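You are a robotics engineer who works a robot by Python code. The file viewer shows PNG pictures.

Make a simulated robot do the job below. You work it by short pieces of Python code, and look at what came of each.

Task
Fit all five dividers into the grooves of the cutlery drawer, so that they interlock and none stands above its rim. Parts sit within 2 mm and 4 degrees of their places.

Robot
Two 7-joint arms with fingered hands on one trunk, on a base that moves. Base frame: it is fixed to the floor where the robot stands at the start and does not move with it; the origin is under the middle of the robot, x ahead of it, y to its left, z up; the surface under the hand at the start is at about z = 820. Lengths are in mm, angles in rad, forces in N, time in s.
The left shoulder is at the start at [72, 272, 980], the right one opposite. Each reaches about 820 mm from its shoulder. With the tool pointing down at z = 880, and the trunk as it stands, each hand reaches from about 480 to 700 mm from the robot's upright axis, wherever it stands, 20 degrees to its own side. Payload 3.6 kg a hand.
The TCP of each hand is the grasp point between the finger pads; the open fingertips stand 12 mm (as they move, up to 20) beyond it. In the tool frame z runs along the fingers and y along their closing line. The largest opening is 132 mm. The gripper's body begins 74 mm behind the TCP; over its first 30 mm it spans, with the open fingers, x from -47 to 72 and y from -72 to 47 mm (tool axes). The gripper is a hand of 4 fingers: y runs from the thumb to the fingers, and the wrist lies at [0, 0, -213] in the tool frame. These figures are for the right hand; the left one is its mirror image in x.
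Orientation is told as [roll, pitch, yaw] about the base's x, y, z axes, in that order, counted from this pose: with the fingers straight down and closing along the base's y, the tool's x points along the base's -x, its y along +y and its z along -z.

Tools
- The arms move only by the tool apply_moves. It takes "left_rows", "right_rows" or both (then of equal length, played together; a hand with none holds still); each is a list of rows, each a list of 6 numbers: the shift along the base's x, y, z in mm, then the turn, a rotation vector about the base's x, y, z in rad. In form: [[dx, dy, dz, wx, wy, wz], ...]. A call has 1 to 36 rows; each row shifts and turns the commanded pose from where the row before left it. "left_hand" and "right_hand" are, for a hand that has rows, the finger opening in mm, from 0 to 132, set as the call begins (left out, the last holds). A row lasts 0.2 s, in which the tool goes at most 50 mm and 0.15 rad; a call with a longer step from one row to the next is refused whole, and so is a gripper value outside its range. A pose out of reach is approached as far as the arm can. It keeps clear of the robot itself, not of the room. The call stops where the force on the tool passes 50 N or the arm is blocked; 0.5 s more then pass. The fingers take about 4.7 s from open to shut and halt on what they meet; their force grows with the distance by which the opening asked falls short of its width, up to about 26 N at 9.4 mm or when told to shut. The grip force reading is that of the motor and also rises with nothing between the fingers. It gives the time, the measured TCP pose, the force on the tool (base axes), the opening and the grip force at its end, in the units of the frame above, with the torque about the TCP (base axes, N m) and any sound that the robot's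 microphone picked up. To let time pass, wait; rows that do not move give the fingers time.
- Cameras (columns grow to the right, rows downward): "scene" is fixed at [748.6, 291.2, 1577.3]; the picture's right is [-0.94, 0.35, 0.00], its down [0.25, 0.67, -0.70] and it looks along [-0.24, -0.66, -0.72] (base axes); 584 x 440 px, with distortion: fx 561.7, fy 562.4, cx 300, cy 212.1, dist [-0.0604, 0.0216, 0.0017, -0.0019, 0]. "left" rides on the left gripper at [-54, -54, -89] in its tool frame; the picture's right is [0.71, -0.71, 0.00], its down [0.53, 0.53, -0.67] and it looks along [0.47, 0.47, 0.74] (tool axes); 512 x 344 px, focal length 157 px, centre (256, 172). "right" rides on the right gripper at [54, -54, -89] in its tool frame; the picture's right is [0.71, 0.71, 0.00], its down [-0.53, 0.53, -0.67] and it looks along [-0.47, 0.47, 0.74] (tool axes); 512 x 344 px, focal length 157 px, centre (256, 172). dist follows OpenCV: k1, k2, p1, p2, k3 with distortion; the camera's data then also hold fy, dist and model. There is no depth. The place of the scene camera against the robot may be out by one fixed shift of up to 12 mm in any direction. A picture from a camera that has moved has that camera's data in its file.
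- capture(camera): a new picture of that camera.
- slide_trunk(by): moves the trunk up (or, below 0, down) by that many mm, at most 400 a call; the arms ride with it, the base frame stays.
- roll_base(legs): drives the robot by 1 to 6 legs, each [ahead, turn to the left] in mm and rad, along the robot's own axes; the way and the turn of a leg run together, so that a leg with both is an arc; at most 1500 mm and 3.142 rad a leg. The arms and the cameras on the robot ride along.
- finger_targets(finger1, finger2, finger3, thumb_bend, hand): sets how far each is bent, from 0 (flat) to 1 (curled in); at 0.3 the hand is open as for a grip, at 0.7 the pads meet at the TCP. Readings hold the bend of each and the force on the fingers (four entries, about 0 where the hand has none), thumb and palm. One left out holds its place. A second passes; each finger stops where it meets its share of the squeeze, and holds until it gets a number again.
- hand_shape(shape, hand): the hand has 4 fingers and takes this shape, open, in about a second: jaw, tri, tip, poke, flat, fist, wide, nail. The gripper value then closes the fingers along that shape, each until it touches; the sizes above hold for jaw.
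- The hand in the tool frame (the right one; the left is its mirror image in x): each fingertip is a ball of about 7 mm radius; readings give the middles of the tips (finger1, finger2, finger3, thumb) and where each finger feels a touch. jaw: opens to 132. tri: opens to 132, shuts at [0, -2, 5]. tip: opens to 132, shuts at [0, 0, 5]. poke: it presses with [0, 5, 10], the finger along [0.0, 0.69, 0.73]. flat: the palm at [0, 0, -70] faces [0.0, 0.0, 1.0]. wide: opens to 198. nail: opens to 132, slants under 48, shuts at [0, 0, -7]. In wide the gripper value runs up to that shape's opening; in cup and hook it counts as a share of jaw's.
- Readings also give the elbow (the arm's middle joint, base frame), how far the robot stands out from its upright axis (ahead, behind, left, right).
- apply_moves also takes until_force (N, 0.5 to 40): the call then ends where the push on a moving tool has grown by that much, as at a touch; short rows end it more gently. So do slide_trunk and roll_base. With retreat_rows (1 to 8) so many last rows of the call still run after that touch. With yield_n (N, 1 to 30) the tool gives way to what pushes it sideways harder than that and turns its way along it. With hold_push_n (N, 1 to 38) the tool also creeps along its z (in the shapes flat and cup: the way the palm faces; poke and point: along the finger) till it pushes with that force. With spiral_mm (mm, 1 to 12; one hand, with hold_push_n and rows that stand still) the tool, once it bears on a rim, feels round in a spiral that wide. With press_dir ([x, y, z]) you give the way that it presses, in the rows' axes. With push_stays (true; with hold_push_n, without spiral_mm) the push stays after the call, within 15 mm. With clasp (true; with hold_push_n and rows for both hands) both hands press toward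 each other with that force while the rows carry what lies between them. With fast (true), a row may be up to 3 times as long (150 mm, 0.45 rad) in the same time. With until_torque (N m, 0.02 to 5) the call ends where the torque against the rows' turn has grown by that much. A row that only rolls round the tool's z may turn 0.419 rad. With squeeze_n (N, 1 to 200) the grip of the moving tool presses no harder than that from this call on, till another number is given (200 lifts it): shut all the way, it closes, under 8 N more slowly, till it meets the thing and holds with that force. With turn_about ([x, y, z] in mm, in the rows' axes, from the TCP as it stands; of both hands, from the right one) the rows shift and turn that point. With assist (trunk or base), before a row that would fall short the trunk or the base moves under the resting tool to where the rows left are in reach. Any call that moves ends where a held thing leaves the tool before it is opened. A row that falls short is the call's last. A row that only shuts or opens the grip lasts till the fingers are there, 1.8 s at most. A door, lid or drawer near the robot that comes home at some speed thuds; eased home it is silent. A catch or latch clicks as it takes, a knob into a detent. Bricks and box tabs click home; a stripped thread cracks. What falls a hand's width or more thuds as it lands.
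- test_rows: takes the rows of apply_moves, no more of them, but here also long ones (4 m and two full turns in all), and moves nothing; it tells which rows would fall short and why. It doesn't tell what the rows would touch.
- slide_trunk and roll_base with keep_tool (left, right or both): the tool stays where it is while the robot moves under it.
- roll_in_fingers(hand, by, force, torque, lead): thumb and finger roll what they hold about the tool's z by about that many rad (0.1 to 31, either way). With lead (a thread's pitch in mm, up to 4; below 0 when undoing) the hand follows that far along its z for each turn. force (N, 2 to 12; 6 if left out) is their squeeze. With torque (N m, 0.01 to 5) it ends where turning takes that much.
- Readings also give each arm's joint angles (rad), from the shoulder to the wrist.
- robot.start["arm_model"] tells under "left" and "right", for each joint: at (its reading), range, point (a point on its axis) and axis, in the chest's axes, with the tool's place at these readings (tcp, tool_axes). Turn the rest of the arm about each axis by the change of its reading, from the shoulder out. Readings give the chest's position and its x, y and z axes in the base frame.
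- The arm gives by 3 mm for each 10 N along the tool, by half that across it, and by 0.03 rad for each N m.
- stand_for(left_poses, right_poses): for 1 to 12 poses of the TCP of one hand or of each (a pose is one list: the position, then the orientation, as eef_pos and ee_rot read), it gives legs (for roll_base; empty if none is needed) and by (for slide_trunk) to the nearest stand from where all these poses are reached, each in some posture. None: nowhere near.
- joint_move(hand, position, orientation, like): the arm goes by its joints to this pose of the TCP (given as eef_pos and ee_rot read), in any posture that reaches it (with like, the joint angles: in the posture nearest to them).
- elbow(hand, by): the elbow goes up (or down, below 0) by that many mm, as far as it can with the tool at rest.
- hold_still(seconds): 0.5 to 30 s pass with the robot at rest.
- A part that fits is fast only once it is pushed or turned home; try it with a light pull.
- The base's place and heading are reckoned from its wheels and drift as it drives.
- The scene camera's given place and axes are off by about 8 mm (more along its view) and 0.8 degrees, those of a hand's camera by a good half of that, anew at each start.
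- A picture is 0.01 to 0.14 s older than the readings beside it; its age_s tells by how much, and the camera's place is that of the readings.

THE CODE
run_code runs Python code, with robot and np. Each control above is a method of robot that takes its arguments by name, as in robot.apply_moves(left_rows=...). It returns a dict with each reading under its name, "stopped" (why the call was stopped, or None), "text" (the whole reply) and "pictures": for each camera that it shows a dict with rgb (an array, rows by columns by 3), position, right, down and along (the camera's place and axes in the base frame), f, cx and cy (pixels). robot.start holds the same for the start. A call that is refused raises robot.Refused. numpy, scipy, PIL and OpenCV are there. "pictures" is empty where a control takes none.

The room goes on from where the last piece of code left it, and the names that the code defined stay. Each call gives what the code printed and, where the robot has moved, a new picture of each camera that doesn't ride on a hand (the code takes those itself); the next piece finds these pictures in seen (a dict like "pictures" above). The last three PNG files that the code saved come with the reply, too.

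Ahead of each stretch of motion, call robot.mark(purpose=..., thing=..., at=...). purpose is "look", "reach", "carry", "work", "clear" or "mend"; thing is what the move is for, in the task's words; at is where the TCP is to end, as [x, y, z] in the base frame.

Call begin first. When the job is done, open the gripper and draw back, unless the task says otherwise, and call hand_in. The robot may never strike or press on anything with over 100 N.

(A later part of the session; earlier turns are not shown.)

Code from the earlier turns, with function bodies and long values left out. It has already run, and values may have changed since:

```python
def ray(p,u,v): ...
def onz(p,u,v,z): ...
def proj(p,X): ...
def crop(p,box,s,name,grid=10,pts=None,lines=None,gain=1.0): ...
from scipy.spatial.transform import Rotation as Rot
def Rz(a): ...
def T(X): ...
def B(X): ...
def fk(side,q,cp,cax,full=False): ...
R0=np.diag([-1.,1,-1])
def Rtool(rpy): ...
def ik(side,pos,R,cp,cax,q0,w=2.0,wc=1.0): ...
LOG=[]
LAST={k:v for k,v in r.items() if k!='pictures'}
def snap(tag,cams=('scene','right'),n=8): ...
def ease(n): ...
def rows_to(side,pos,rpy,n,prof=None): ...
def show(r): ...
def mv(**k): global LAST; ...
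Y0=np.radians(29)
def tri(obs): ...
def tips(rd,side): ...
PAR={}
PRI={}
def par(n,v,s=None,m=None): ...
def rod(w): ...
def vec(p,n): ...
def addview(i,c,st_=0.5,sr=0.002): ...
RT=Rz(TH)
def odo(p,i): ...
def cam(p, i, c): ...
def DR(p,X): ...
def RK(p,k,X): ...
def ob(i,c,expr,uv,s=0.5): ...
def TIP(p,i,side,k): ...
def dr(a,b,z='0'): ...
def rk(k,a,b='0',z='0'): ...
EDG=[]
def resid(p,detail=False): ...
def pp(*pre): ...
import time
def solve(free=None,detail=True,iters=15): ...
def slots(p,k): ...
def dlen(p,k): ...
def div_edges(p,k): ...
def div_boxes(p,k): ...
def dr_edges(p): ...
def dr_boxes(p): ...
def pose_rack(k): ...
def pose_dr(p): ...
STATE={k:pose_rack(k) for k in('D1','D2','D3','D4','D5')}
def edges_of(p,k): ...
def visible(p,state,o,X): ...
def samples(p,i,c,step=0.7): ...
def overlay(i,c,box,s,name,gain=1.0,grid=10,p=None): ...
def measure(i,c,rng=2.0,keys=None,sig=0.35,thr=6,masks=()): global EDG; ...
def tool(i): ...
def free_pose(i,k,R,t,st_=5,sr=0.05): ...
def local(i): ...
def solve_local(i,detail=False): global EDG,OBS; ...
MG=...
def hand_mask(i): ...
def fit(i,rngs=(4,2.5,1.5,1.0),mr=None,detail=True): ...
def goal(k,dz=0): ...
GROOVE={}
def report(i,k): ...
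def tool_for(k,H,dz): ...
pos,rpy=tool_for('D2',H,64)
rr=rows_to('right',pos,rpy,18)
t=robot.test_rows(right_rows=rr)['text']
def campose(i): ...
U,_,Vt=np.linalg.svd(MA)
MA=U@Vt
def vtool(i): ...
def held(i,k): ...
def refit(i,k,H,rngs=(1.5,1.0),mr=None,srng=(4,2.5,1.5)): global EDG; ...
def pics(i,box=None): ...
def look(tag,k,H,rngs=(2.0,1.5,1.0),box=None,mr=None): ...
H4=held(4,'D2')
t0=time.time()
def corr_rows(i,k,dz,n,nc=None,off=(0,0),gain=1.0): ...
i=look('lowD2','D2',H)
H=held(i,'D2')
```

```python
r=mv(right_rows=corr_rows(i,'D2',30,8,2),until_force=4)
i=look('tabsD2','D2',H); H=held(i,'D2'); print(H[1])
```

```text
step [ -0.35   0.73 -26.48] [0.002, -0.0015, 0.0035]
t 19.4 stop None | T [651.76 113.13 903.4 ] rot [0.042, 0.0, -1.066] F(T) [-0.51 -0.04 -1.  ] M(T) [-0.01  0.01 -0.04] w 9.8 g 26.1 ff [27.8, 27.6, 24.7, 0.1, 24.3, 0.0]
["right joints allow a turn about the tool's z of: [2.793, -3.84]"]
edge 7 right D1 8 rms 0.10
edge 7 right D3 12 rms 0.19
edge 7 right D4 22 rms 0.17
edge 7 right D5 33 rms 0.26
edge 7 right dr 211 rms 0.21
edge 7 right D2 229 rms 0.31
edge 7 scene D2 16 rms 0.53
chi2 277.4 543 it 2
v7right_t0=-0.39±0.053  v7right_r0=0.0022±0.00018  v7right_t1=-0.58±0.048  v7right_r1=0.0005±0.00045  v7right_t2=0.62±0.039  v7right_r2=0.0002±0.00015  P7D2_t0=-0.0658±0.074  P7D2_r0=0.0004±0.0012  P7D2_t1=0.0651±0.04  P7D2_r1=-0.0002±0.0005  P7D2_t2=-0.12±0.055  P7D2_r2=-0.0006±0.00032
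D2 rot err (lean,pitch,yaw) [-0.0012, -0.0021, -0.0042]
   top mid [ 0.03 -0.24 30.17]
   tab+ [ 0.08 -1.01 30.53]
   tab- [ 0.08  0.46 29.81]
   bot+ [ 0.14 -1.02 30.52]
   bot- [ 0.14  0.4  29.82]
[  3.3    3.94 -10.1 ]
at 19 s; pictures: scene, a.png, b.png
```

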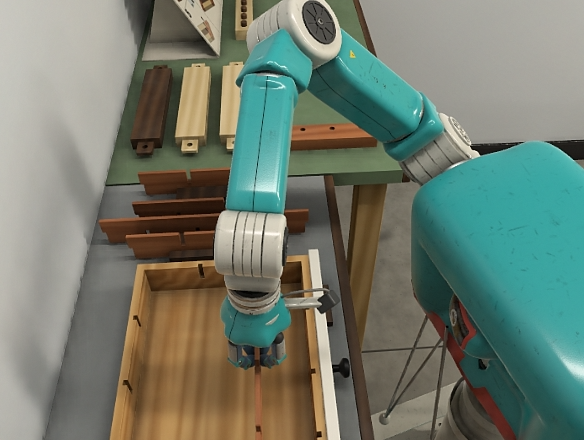

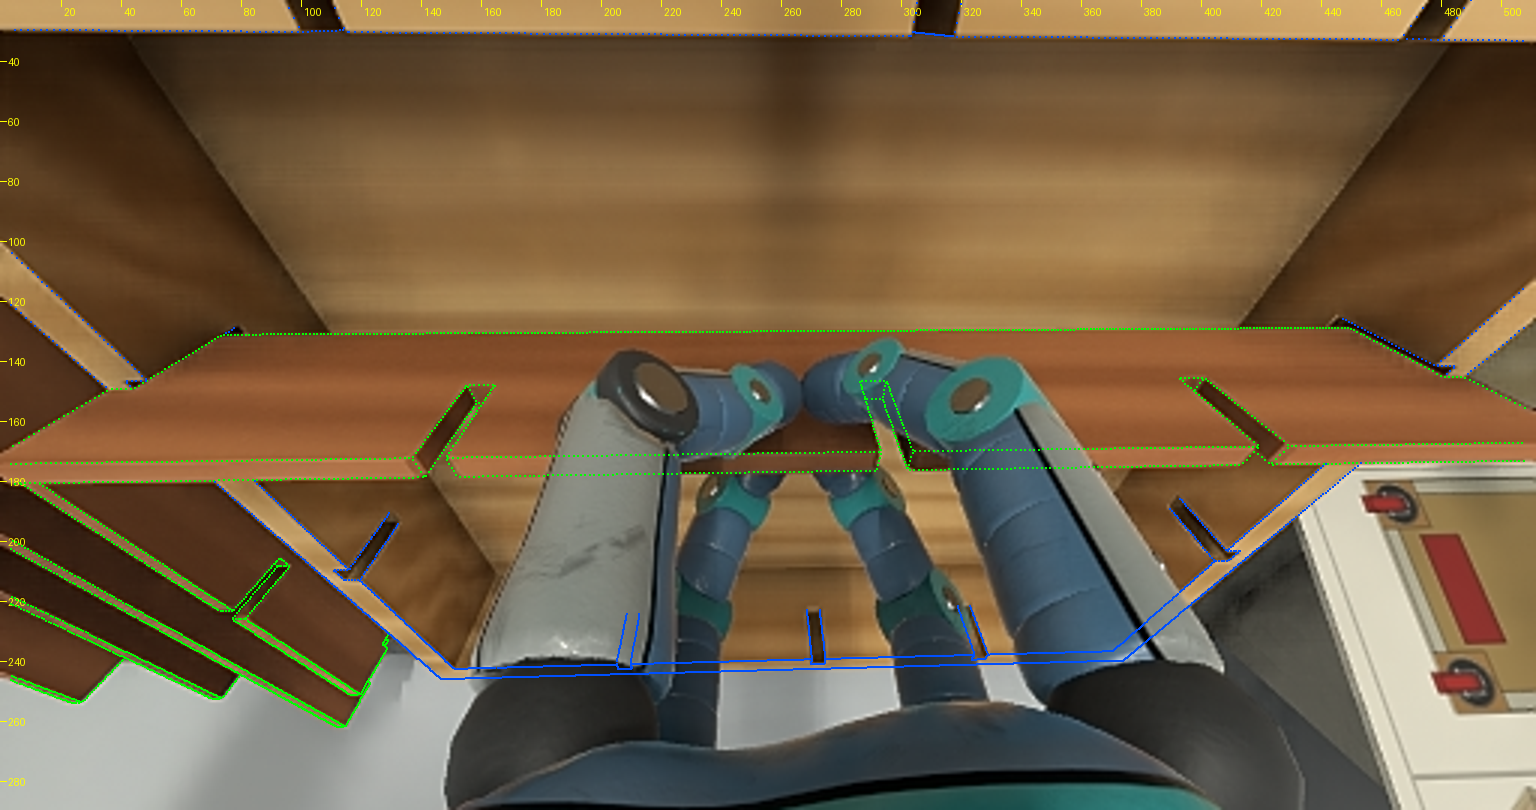

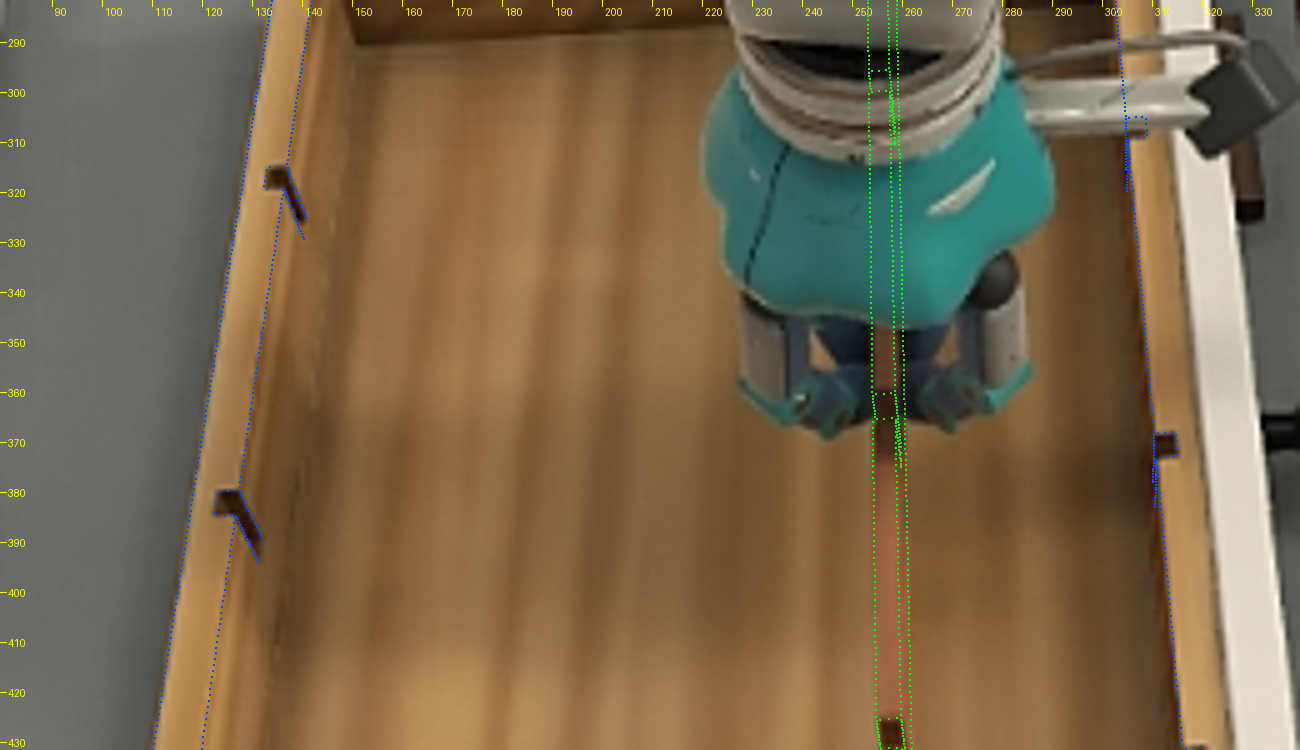

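```python
r=mv(right_rows=corr_rows(i,'D2',28,2))
i=look('tabsD2b','D2',H); H=held(i,'D2'); print(H[1])
for j in range(5,i+1): print(LOG[j]['r']['right_joint angles'])
```

```text
step [ 0.28  0.05 -2.18] [0.0021, -0.0013, 0.0042]
t 20.3 stop None | T [652.46 114.69 900.8 ] rot [0.047, -0.007, -1.059] F(T) [-0.36 -0.21 -1.  ] M(T) [ 0.01  0.02 -0.03] w 9.9 g 25.9 ff [28.1, 28.1, 24.6, 0.1, 24.3, 0.0]
["right joints allow a turn about the tool's z of: [2.793, -3.84]"]
edge 8 right D1 8 rms 0.10
edge 8 right D3 10 rms 0.11
edge 8 right D4 20 rms 0.17
edge 8 right D5 36 rms 0.23
edge 8 right dr 227 rms 0.19
edge 8 right D2 230 rms 0.29
edge 8 scene D2 14 rms 0.49
chi2 251.1 557 it 1
v8right_t0=-1.80±0.05  v8right_r0=0.0007±0.00017  v8right_t1=-0.89±0.044  v8right_r1=0.0004±0.00044  v8right_t2=0.34±0.038  v8right_r2=-0.0006±0.00013  P8D2_t0=-0.0335±0.072  P8D2_r0=-0.0002±0.0012  P8D2_t1=-0.0091±0.04  P8D2_r1=0.0004±0.0005  P8D2_t2=0.0530±0.055  P8D2_r2=-0.0002±0.00033
D2 rot err (lean,pitch,yaw) [0.0063, -0.0026, 0.0046]
   top mid [-0.62  0.56 27.54]
   tab+ [-0.56  1.53 27.98]
   tab- [-0.56 -0.07 27.09]
   bot+ [-0.49  1.67 27.97]
   bot- [-0.49  0.12 27.1 ]
[  3.32   3.96 -10.15]
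[2.55, 0.784, -1.951, 1.705, 2.393, -1.239, 0.59]
[2.538, 0.775, -1.958, 1.7, 2.386, -1.236, 0.595]
[2.503, 0.764, -1.969, 1.745, 2.346, -1.173, 0.628]
[2.499, 0.761, -1.97, 1.749, 2.334, -1.166, 0.627]
at 20 s; pictures: scene, a.png, b.png
```

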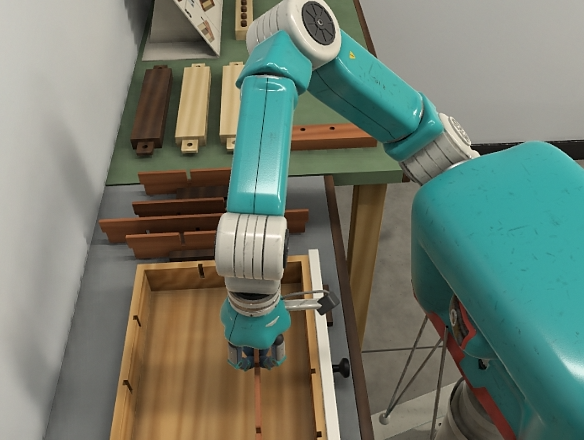

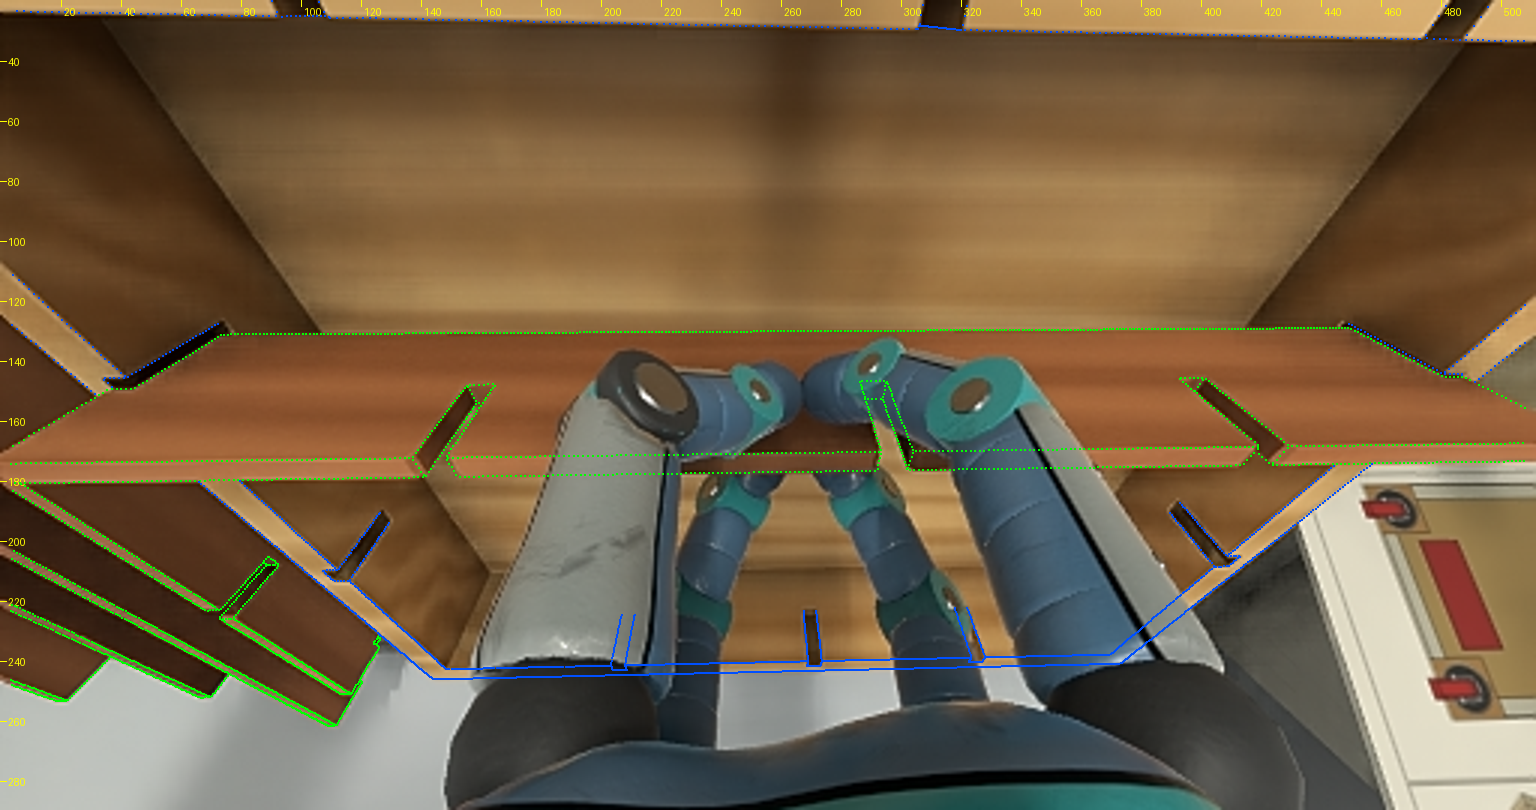

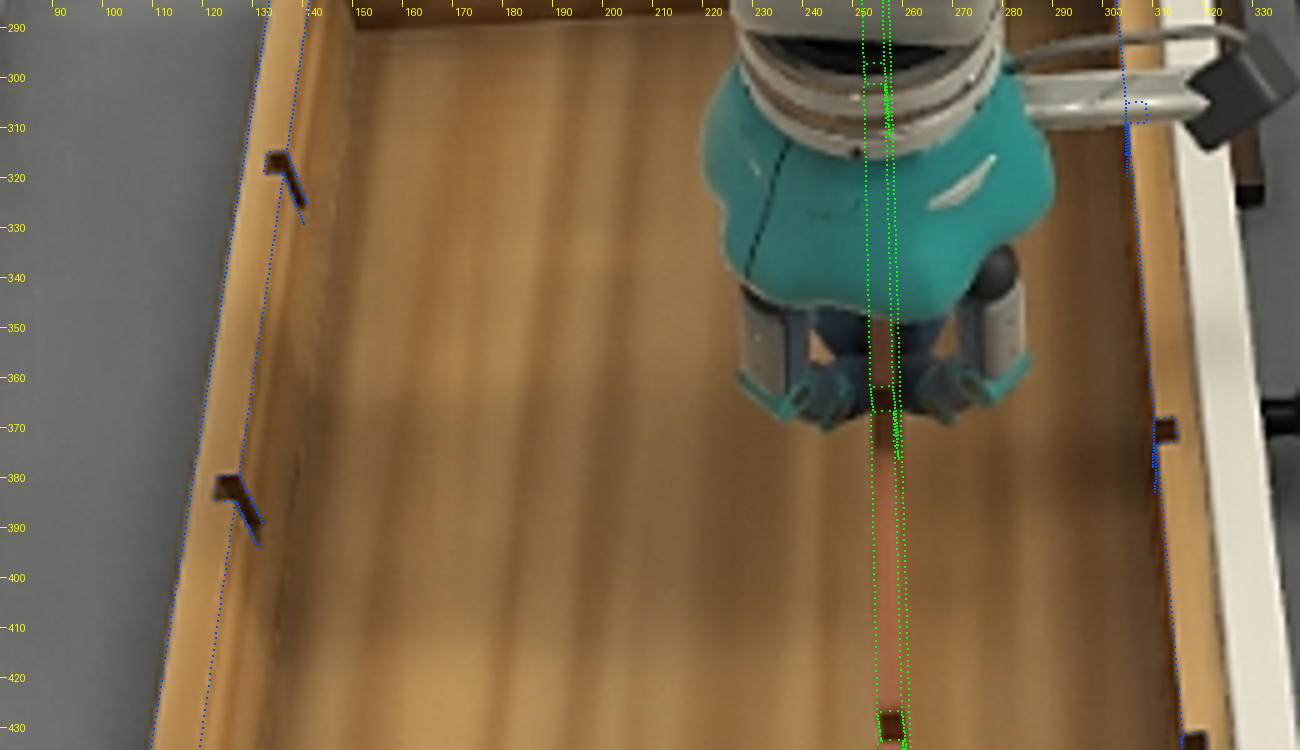

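```python
def grow(k,dx=0,yp=0,ym=0,zp=0,zm=0,lean=0):
    # a row from shifts of the two ends, in the goal's axes
    Rg,_=goal(k); L=dlen(PAR,k)
    return [float(x) for x in np.r_[B(Rg@[dx,(yp+ym)/2,(zp+zm)/2]),B(Rg@[lean,-(zp-zm)/L,(yp-ym)/L])]]
robot.mark(purpose='work',thing='long divider into its grooves',at=[float(x) for x in tool_for('D2',H,-1)[0]])
r=mv(right_rows=[grow('D2',0.3,-0.9,0,-0.8,-0.8,-0.002),grow('D2',0,-0.6,0,-1.5,-1.5,-0.002),grow('D2',0,0,0,-2,-2)])
i=look('inD2','D2',H); H=held(i,'D2'); print(H[1],r['right_joint angles'])
```

```text
t 21.4 stop None | T [652.33 114.44 897.6 ] rot [0.047, -0.007, -1.059] F(T) [0.32 0.71 0.1 ] M(T) [-0.01 -0.   -0.02] w 10.3 g 26.3 ff [29.2, 29.1, 24.0, 0.1, 23.3, 0.0]
["right joints allow a turn about the tool's z of: [2.793, -3.84]"]
edge 9 right D1 7 rms 0.07
edge 9 right D3 8 rms 0.09
edge 9 right D4 19 rms 0.19
edge 9 right D5 34 rms 0.22
edge 9 right dr 223 rms 0.20
edge 9 right D2 225 rms 0.34
edge 9 scene D2 13 rms 0.49
chi2 288.4 541 it 2
v9right_t0=-1.82±0.047  v9right_r0=0.0014±0.00017  v9right_t1=-0.19±0.043  v9right_r1=-0.0005±0.00043  v9right_t2=0.97±0.036  v9right_r2=0.0000±0.00014  P9D2_t0=-0.0396±0.073  P9D2_r0=-0.0013±0.0012  P9D2_t1=-0.0013±0.04  P9D2_r1=-0.0016±0.00052  P9D2_t2=0.0524±0.056  P9D2_r2=-0.0025±0.00034
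D2 rot err (lean,pitch,yaw) [0.0056, -0.0032, 0.0012]
   top mid [-0.18  0.1  23.86]
   tab+ [-0.1   0.45 24.42]
   tab- [-0.1   0.04 23.31]
   bot+ [-0.01  0.59 24.4 ]
   bot- [-0.01  0.2  23.33]
[  3.34   3.98 -10.21] [2.496, 0.761, -1.972, 1.758, 2.327, -1.155, 0.634]
at 21 s; pictures: scene, a.png, b.png
```

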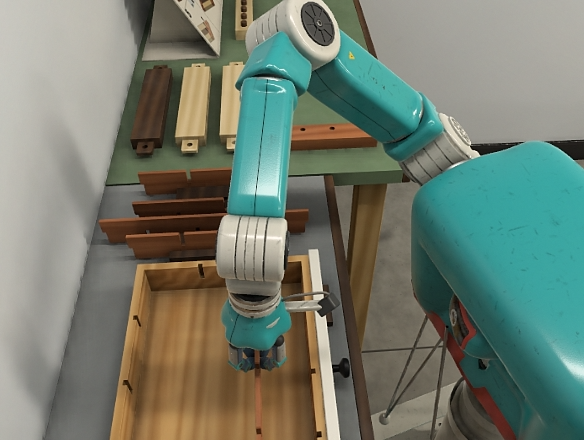

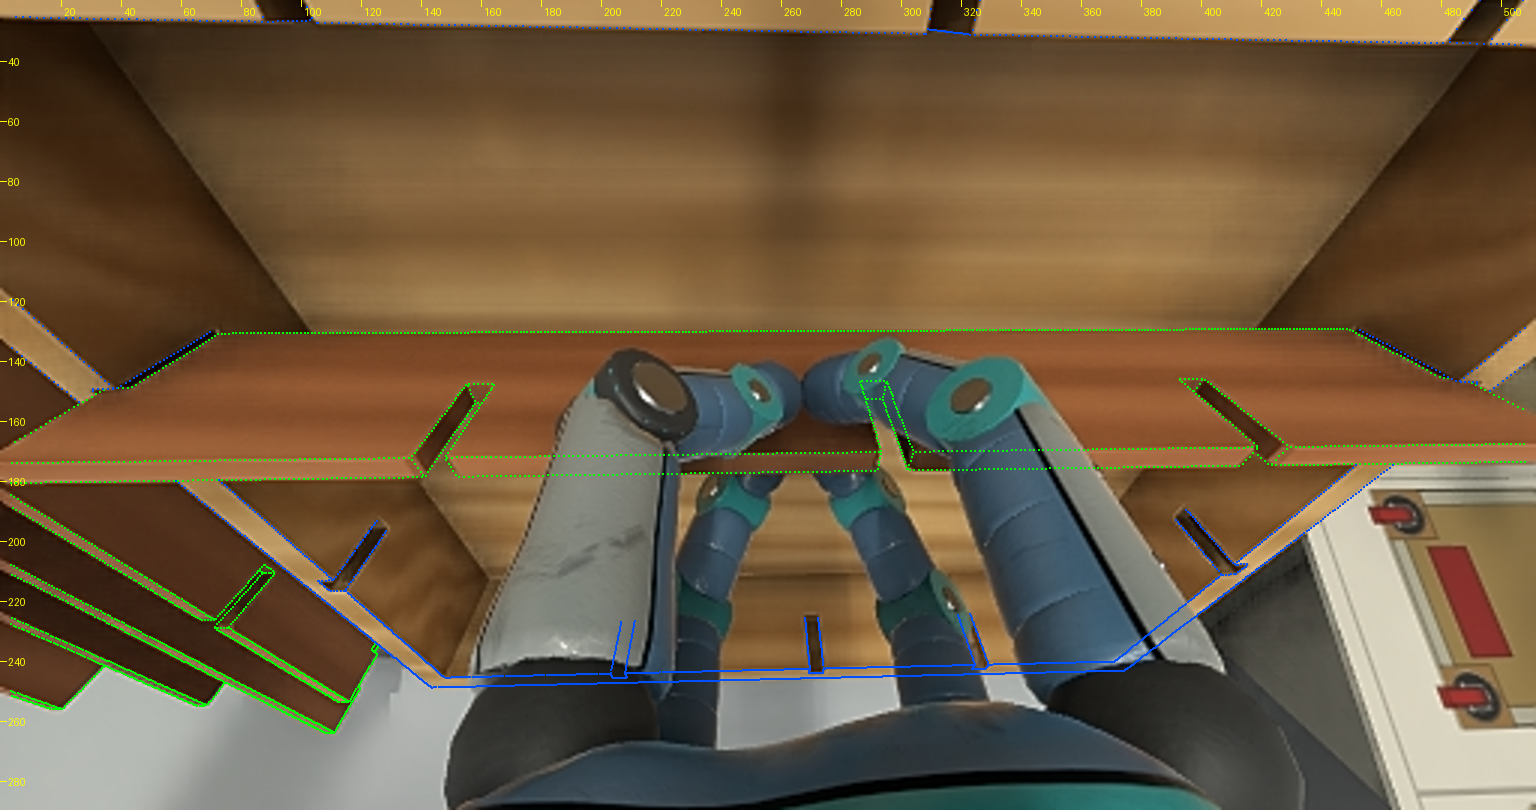

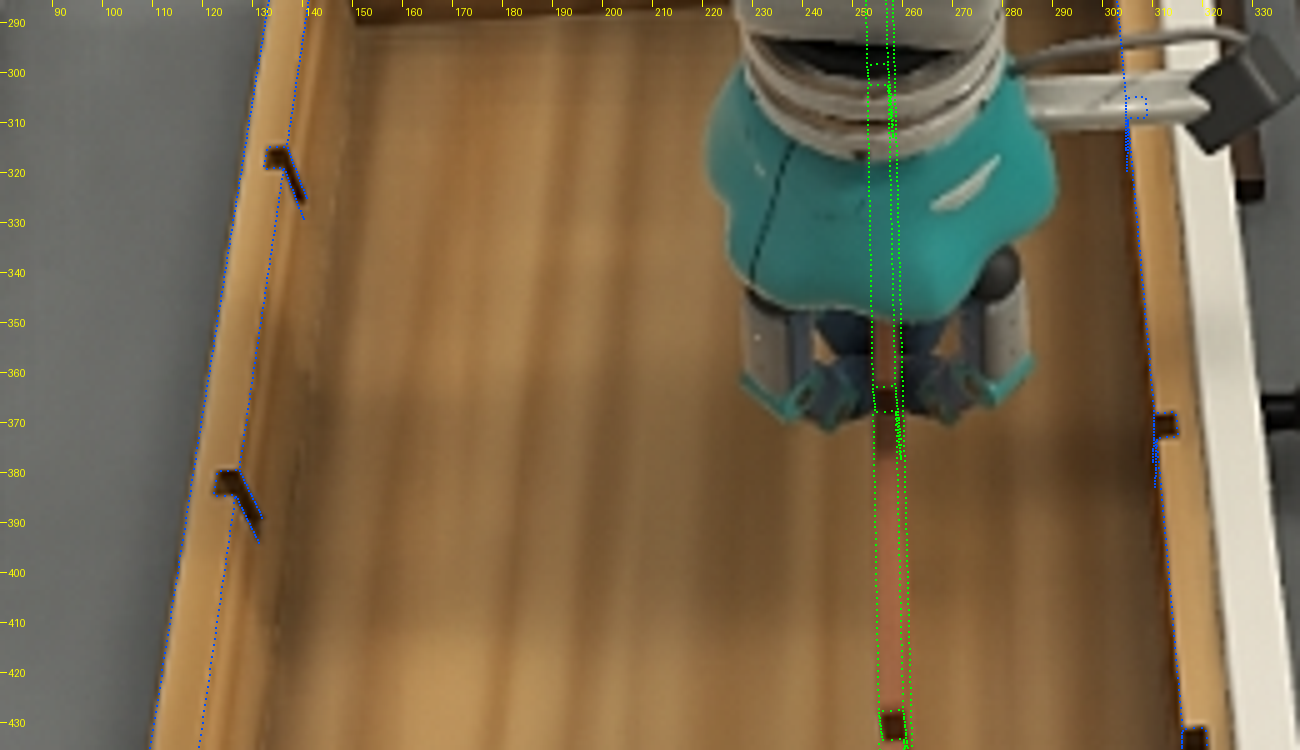

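```python
r=mv(right_rows=[[0,0,-z,0,0,0] for z in (3,5,5,5,3,2,1.5,1.5,1,1,1,1)],until_force=8)
i=look('homeD2','D2',H); H=held(i,'D2'); print(H[1],r['right_joint angles'])
```

```text
t 24.5 stop stopped in row 12 (right hand): the force on the tool changed by as much as was asked; the commanded pose now lies on the row's line, as far along as the tool got | T [652.59 113.89 870.7 ] rot [0.05, -0.001, -1.057] F(T) [ 0.61 -0.66  1.8 ] M(T) [-0.01 -0.03 -0.03] w 10.3 g 26.1 ff [30.4, 30.6, 24.4, 0.0, 23.7, 0.0]
["right joints allow a turn about the tool's z of: [2.793, -3.84]", "stopped in row 12 (right hand): the force on the tool changed by as much as was asked; the commanded pose now lies on the row's line, as far along as the tool got"]
edge 10 right D1 6 rms 0.05
edge 10 right D3 3 rms 0.08
edge 10 right D4 2 rms 0.25
edge 10 right D5 24 rms 0.25
edge 10 right dr 242 rms 0.29
edge 10 right D2 220 rms 0.32
edge 10 scene D2 9 rms 0.16
chi2 319.1 518 it 1
v10right_t0=-1.92±0.029  v10right_r0=0.0001±0.00019  v10right_t1=-0.89±0.032  v10right_r1=0.0004±0.00034  v10right_t2=-0.0718±0.033  v10right_r2=0.0027±0.00012  P10D2_t0=0.11±0.071  P10D2_r0=-0.0012±0.0012  P10D2_t1=0.0030±0.044  P10D2_r1=-0.0010±0.00051  P10D2_t2=0.14±0.057  P10D2_r2=-0.0010±0.00035
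D2 rot err (lean,pitch,yaw) [0.001, -0.0, 0.0]
   top mid [-0.57 -0.13 -2.18]
   tab+ [-0.57 -0.1  -2.18]
   tab- [-0.57 -0.11 -2.18]
   bot+ [-0.57 -0.08 -2.18]
   bot- [-0.57 -0.08 -2.18]
[  3.26   3.91 -10.35] [2.471, 0.744, -2.002, 1.792, 2.3, -1.084, 0.653]
at 24 s; pictures: scene, a.png, b.png
```

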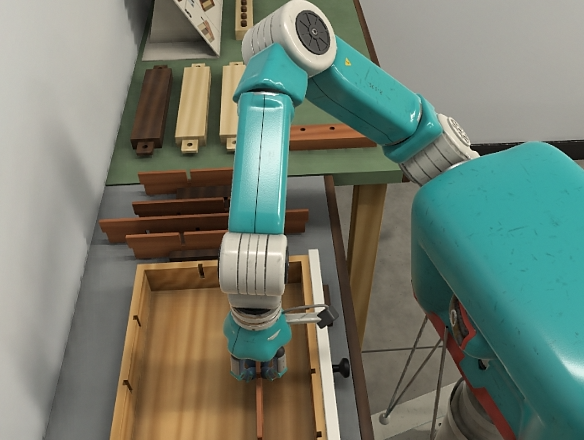

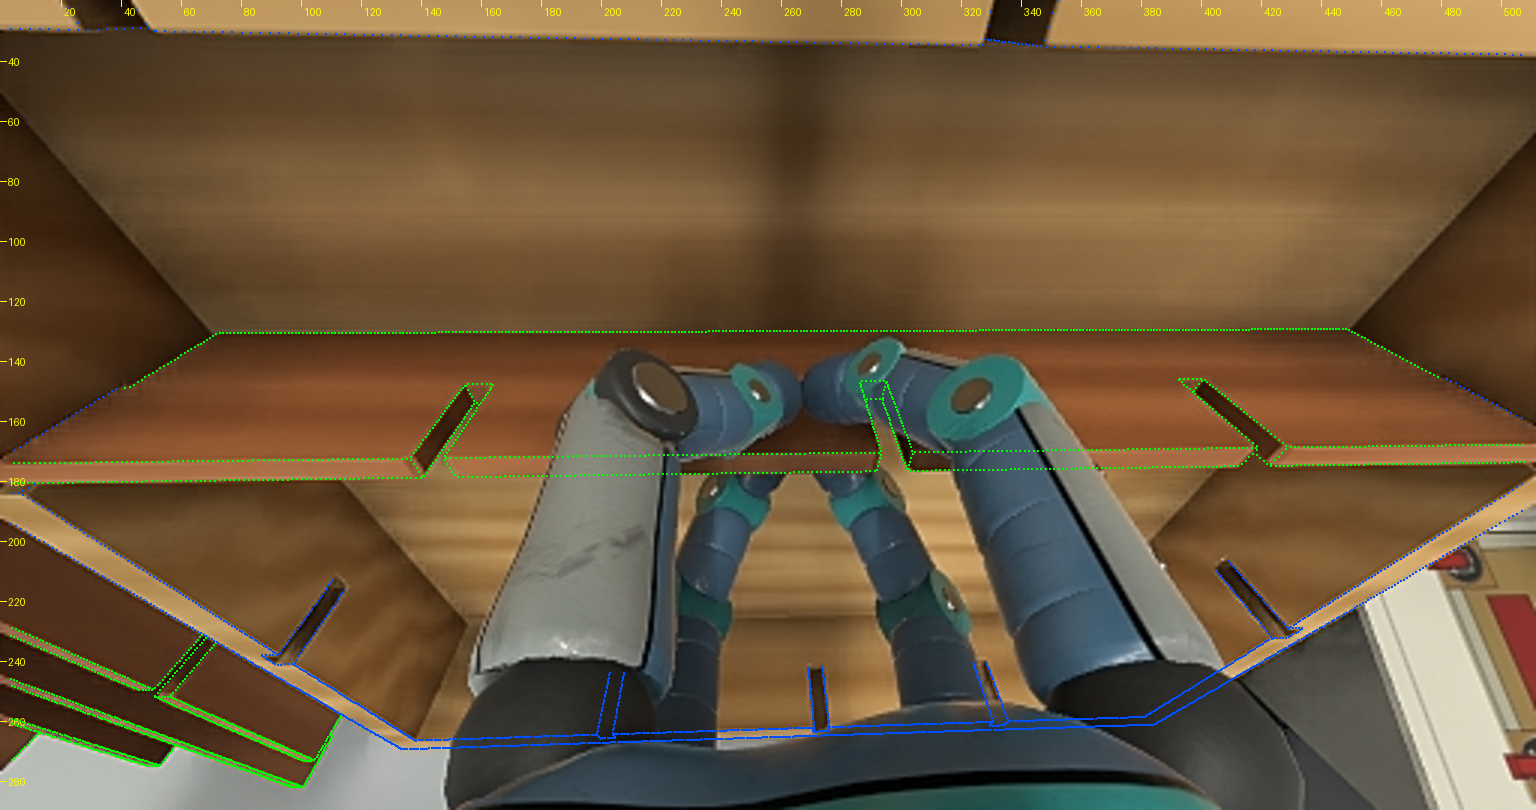

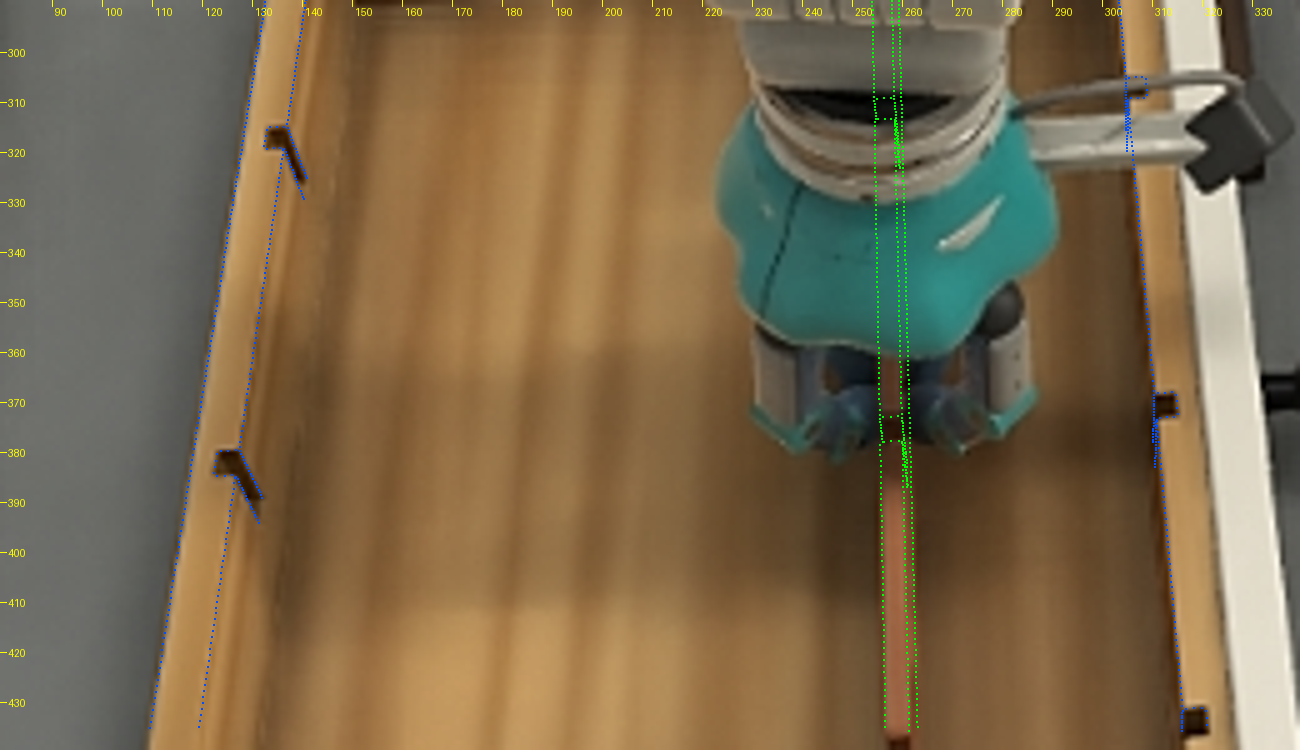

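```python
def settle(i,k):
    R,t=LOG[i]['state'][k](PAR); n=f'S{k}'
    for j in range(3): par(f'{n}_t{j}',0,0.7); par(f'{n}_r{j}',0,0.01)
    STATE[k]=lambda p,R=R,t=t,n=n:(R@rod(vec(p,n+'_r')),t+R@vec(p,n+'_t'))
def sm(x): x=np.clip(x,0,1); return x*x*(3-2*x)
def arc_rows(pos,rpy,ztop,nup,nxy,ndn,o1=2,o2=2,turn=None):
    p0=np.array(LAST['right_eef_pos']); e0=np.array(LAST['right_ee_rot']); e1=np.array(rpy,float)
    dy=(e1[2]-e0[2]+np.pi)%(2*np.pi)-np.pi
    if turn is not None: dy+=2*np.pi*np.round((turn-dy)/(2*np.pi))
    e1[2]=e0[2]+dy; n=nup+nxy+ndn-o1-o2; k=np.arange(n+1)
    s=sm((k-(nup-o1))/nxy); z=p0[2]+(ztop-p0[2])*(sm(k/nup) if nup else 0)+(pos[2]-(ztop if nup else p0[2]))*sm((k-(n-ndn))/ndn)
    Pp=np.c_[p0[:2]+s[:,None]*(np.array(pos)[:2]-p0[:2]),z]; Rs=Rot.from_euler('xyz',e0+s[:,None]*(e1-e0))
    rows=np.c_[np.diff(Pp,axis=0),(Rs[1:]*Rs[:-1].inv()).as_rotvec()]
    print('rows',n,'max step',np.linalg.norm(rows[:,:3],axis=1).max(),np.linalg.norm(rows[:,3:],axis=1).max())
    return rows.tolist()
def go(rows,**k):
    t=robot.test_rows(right_rows=rows)['text']
    if not t.startswith('every row'): raise Exception(t)
    return mv(right_rows=rows,**k)
settle(i,'D2'); GROOVE.update(D5='b3',D3='b2',D1='b1')
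robot.mark(purpose='clear',thing='long divider in its grooves',at=[float(x) for x in np.array(LAST['right_eef_pos'])+[0,0,50]])
r=mv(right_rows=[[0]*6],right_hand=26)
tgt=B([PAR['D5u'],PAR['D5v']-1.0,869.5])
robot.mark(purpose='reach',thing='first short divider',at=[float(x) for x in tgt])
r=go(arc_rows(tgt+[0,0,30],[0,0,Y0-0.013],922,6,16,5,2,4))
M26=[(165,120,370,168),(150,160,235,260),(215,165,262,260),(272,165,335,260),(322,160,420,260),(90,240,440,344)]
i=look('preD5',None,None,mr=M26); print(vtool(i)[1],Rot.from_matrix(RT@vtool(i)[0]@R0.T).as_euler('xyz').round(4).tolist())
```

```text
t 25.6 stop None | T [653.3  113.57 870.  ] rot [0.05, 0.001, -1.057] F(T) [-0.17  0.58 -0.1 ] M(T) [-0.01 -0.02  0.  ] w 27.6 g 0.1 ff [0.0, 0.0, 0.1, 0.0, 0.1, 0.1]
["right joints allow a turn about the tool's z of: [2.793, -3.84]"]
rows 21 max step 23.633503319886774 0.14464686321407577
t 30.1 stop None | T [ 732.36 -126.95  900.5 ] rot [0.001, 0.0, 0.489] F(T) [-0.11  0.38  0.3 ] M(T) [ 0.02  0.02 -0.01] w 27.5 g 0.2 ff [0.0, 0.1, 0.0, 0.0, 0.0, 0.0]
["right joints allow a turn about the tool's z of: [4.363, -1.745]"]
edge 11 right D3 202 rms 0.36
edge 11 right D4 251 rms 0.29
edge 11 right D5 77 rms 0.34
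edge 11 right dr 4 rms 0.17
chi2 377.5 540 it 0
v11right_t0=-0.43±0.089  v11right_r0=0.0028±0.00044  v11right_t1=0.40±0.057  v11right_r1=-0.0007±0.00051  v11right_t2=-0.38±0.046  v11right_r2=0.0014±0.00011
[ 731.79 -125.83  900.4 ] [0.003, -0.0007, 0.4911]
at 30 s; pictures: scene, a.png, b.png
```

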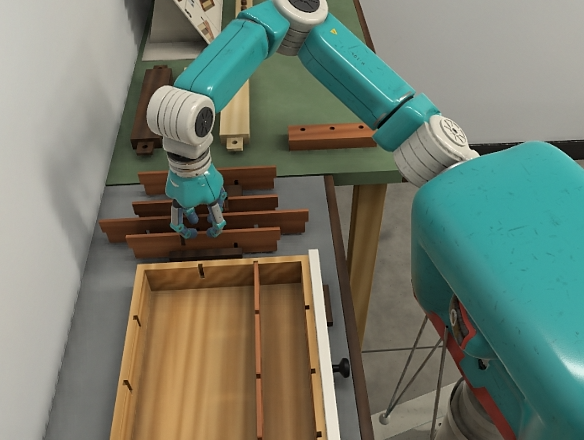

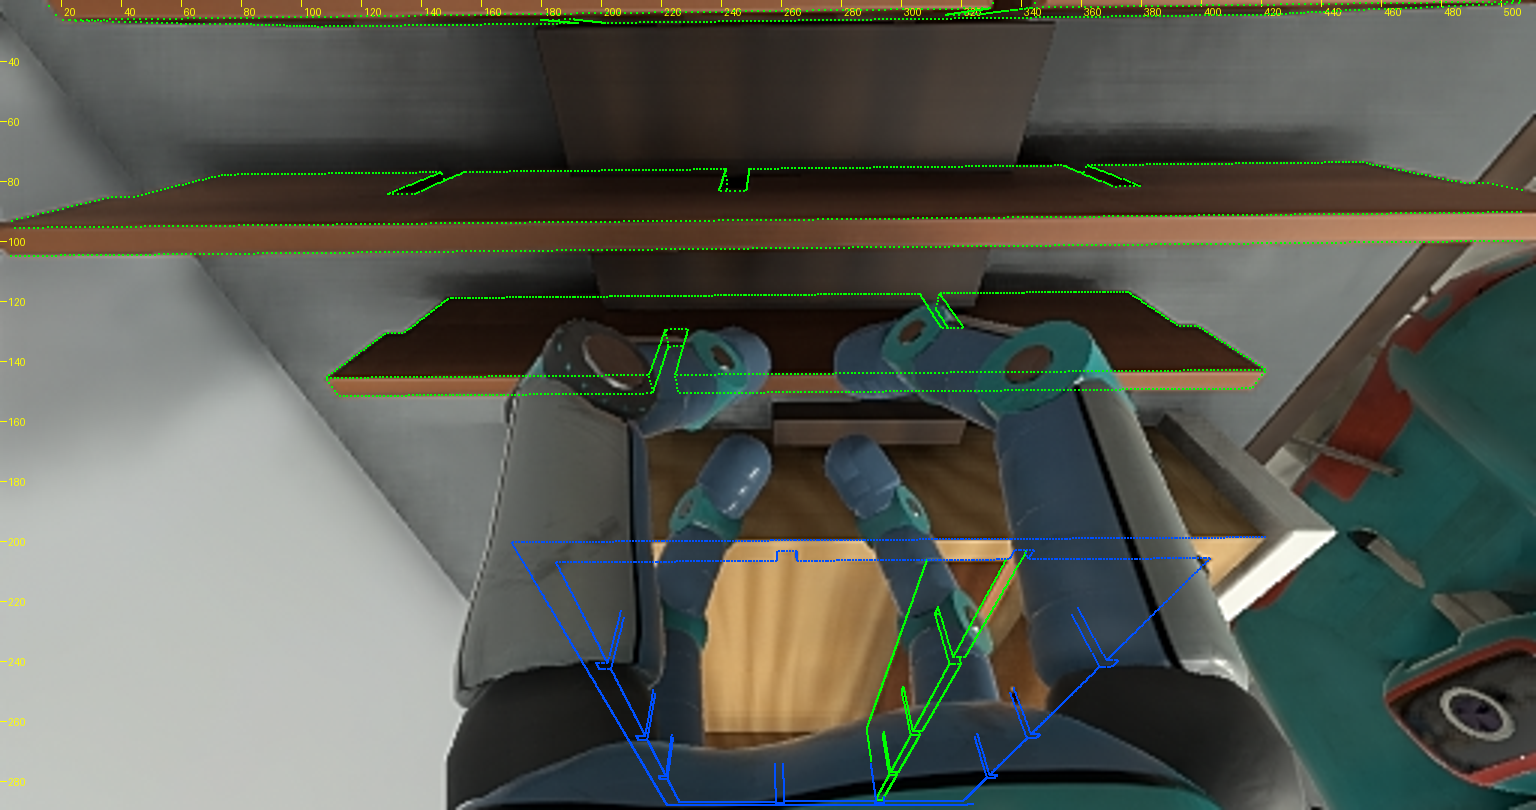

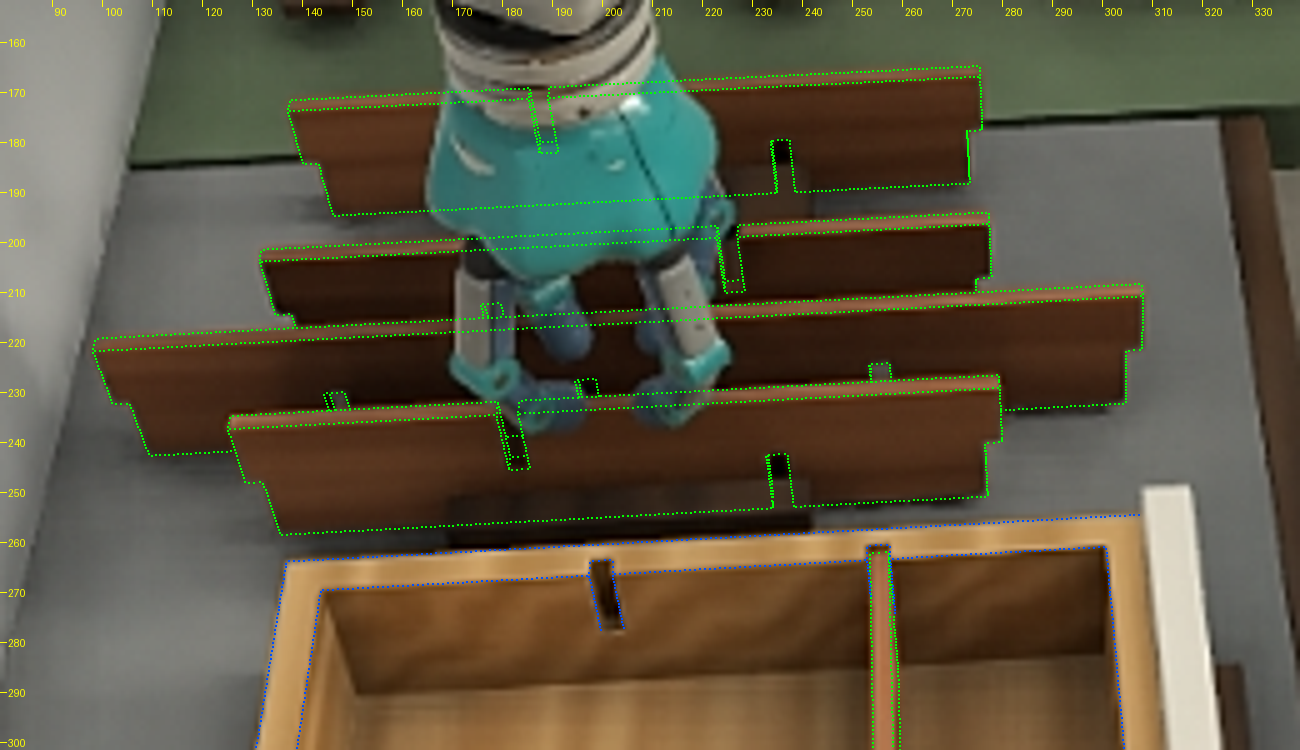

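```python
def pick(k,i,u=0,lift=76):
    tv=vtool(i)[1]; R,t=STATE[k](PAR); g=t+R@[u,0,0]; dd=B([g[0]-tv[0],g[1]-tv[1],869.8-tv[2]]); print('down',T(dd))
    a=np.diff(sm(np.arange(6)/3)); b=np.diff(ease(5))
    r=mv(right_rows=[[float(dd[0]*x),float(dd[1]*x),float(dd[2]*y),0,0,0] for x,y in zip(a,b)])
    assert r['stopped'] is None and np.linalg.norm(r['right_wrist_force'])<3 and max(r['right_finger forces'])<1
    r=mv(right_rows=[[0]*6],right_hand=0); print(r['right_fingertips'])
    assert r['right_width']>6
    d=snap('grip'+k); i=len(LOG)-1; d['state']=dict(STATE); addview(i,'right',1.0,0.002)
    free_pose(i,k,R,t); fit(i,(4,3,2,1.5,1)); pp(f'P{i}D'); H=held(i,k); print(H[1])
    robot.mark(purpose='carry',thing=NAME[k],at=[float(x) for x in tool_for(k,H,60)[0]])
    r=mv(right_rows=[[0,0,float(z),0,0,0] for z in np.diff(ease(8))*lift])
    i=look('lift'+k,k,H,rngs=(4,3,2,1.5,1)); H=held(i,k); print(H[1])
    return i,H
NAME=dict(D5='first short divider',D3='second short divider',D1='third short divider',D4='long divider with its slots down')
i,H=pick('D5',i)
```

```text
down [  1.22  -0.14 -30.6 ]
t 31.4 stop None | T [ 733.39 -127.28  870.2 ] rot [-0.001, 0.0, 0.489] F(T) [-0.66  0.12 -0.1 ] M(T) [ 0.01 -0.01  0.01] w 27.5 g 0.1 ff [0.0, 0.0, 0.0, 0.0, 0.0, 0.0]
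["right joints allow a turn about the tool's z of: [4.363, -1.745]"]
t 32.9 stop None | T [ 733.37 -127.18  870.3 ] rot [0.001, 0.0, 0.489] F(T) [0.38 0.84 0.3 ] M(T) [ 0.03  0.04 -0.01] w 8.4 g 25.6 ff [20.5, 23.5, 22.4, 0.0, 26.6, 0.0]
["right joints allow a turn about the tool's z of: [4.363, -1.745]"]
[[8.5, 0.0, 4.1], [0.3, 9.4, 5.7], [-10.9, -0.7, 4.9], [-0.9, -8.3, 4.2]]
edge 12 right D3 165 rms 0.30
edge 12 right D4 240 rms 0.34
edge 12 right D5 131 rms 0.20
edge 12 right dr 10 rms 0.30
edge 12 scene D5 52 rms 0.25
chi2 326.0 610 it 2
P12D5_t0=0.0318±0.14  P12D5_r0=-0.0319±0.0017  P12D5_t1=0.72±0.044  P12D5_r1=0.0060±0.00079  P12D5_t2=0.96±0.065  P12D5_r2=0.0076±0.00059
[ -1.47   0.15 -10.83]
t 34.9 stop None | T [ 733.71 -127.29  944.9 ] rot [-0.001, 0.0, 0.489] F(T) [-0.37 -1.25 -0.6 ] M(T) [0.   0.   0.04] w 8.4 g 25.7 ff [22.3, 24.5, 24.4, 0.0, 28.1, 0.1]
["right joints allow a turn about the tool's z of: [4.538, -1.745]"]
edge 13 right D3 67 rms 0.34
edge 13 right D4 185 rms 0.29
edge 13 right D5 136 rms 0.19
edge 13 scene D5 64 rms 0.25
chi2 208.7 464 it 2
v13right_t0=-0.88±0.22  v13right_r0=0.0015±0.00083  v13right_t1=0.55±0.14  v13right_r1=0.0006±0.00087  v13right_t2=0.43±0.085  v13right_r2=0.0025±0.00019  P13D5_t0=-0.15±0.12  P13D5_r0=-0.0122±0.0015  P13D5_t1=0.24±0.074  P13D5_r1=-0.0040±0.00078  P13D5_t2=-0.0346±0.08  P13D5_r2=-0.0039±0.00064
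D5 rot err (lean,pitch,yaw) [-0.0273, 0.0028, 0.0049]
   top mid [  35.03 -340.97   72.19]
   tab+ [  34.95 -341.08   71.84]
   tab- [  34.96 -342.3    72.56]
   bot+ [  34.88 -341.84   71.87]
   bot- [  34.88 -343.     72.55]
[ -1.48   0.39 -10.86]
at 35 s; pictures: scene, a.png, b.png
```

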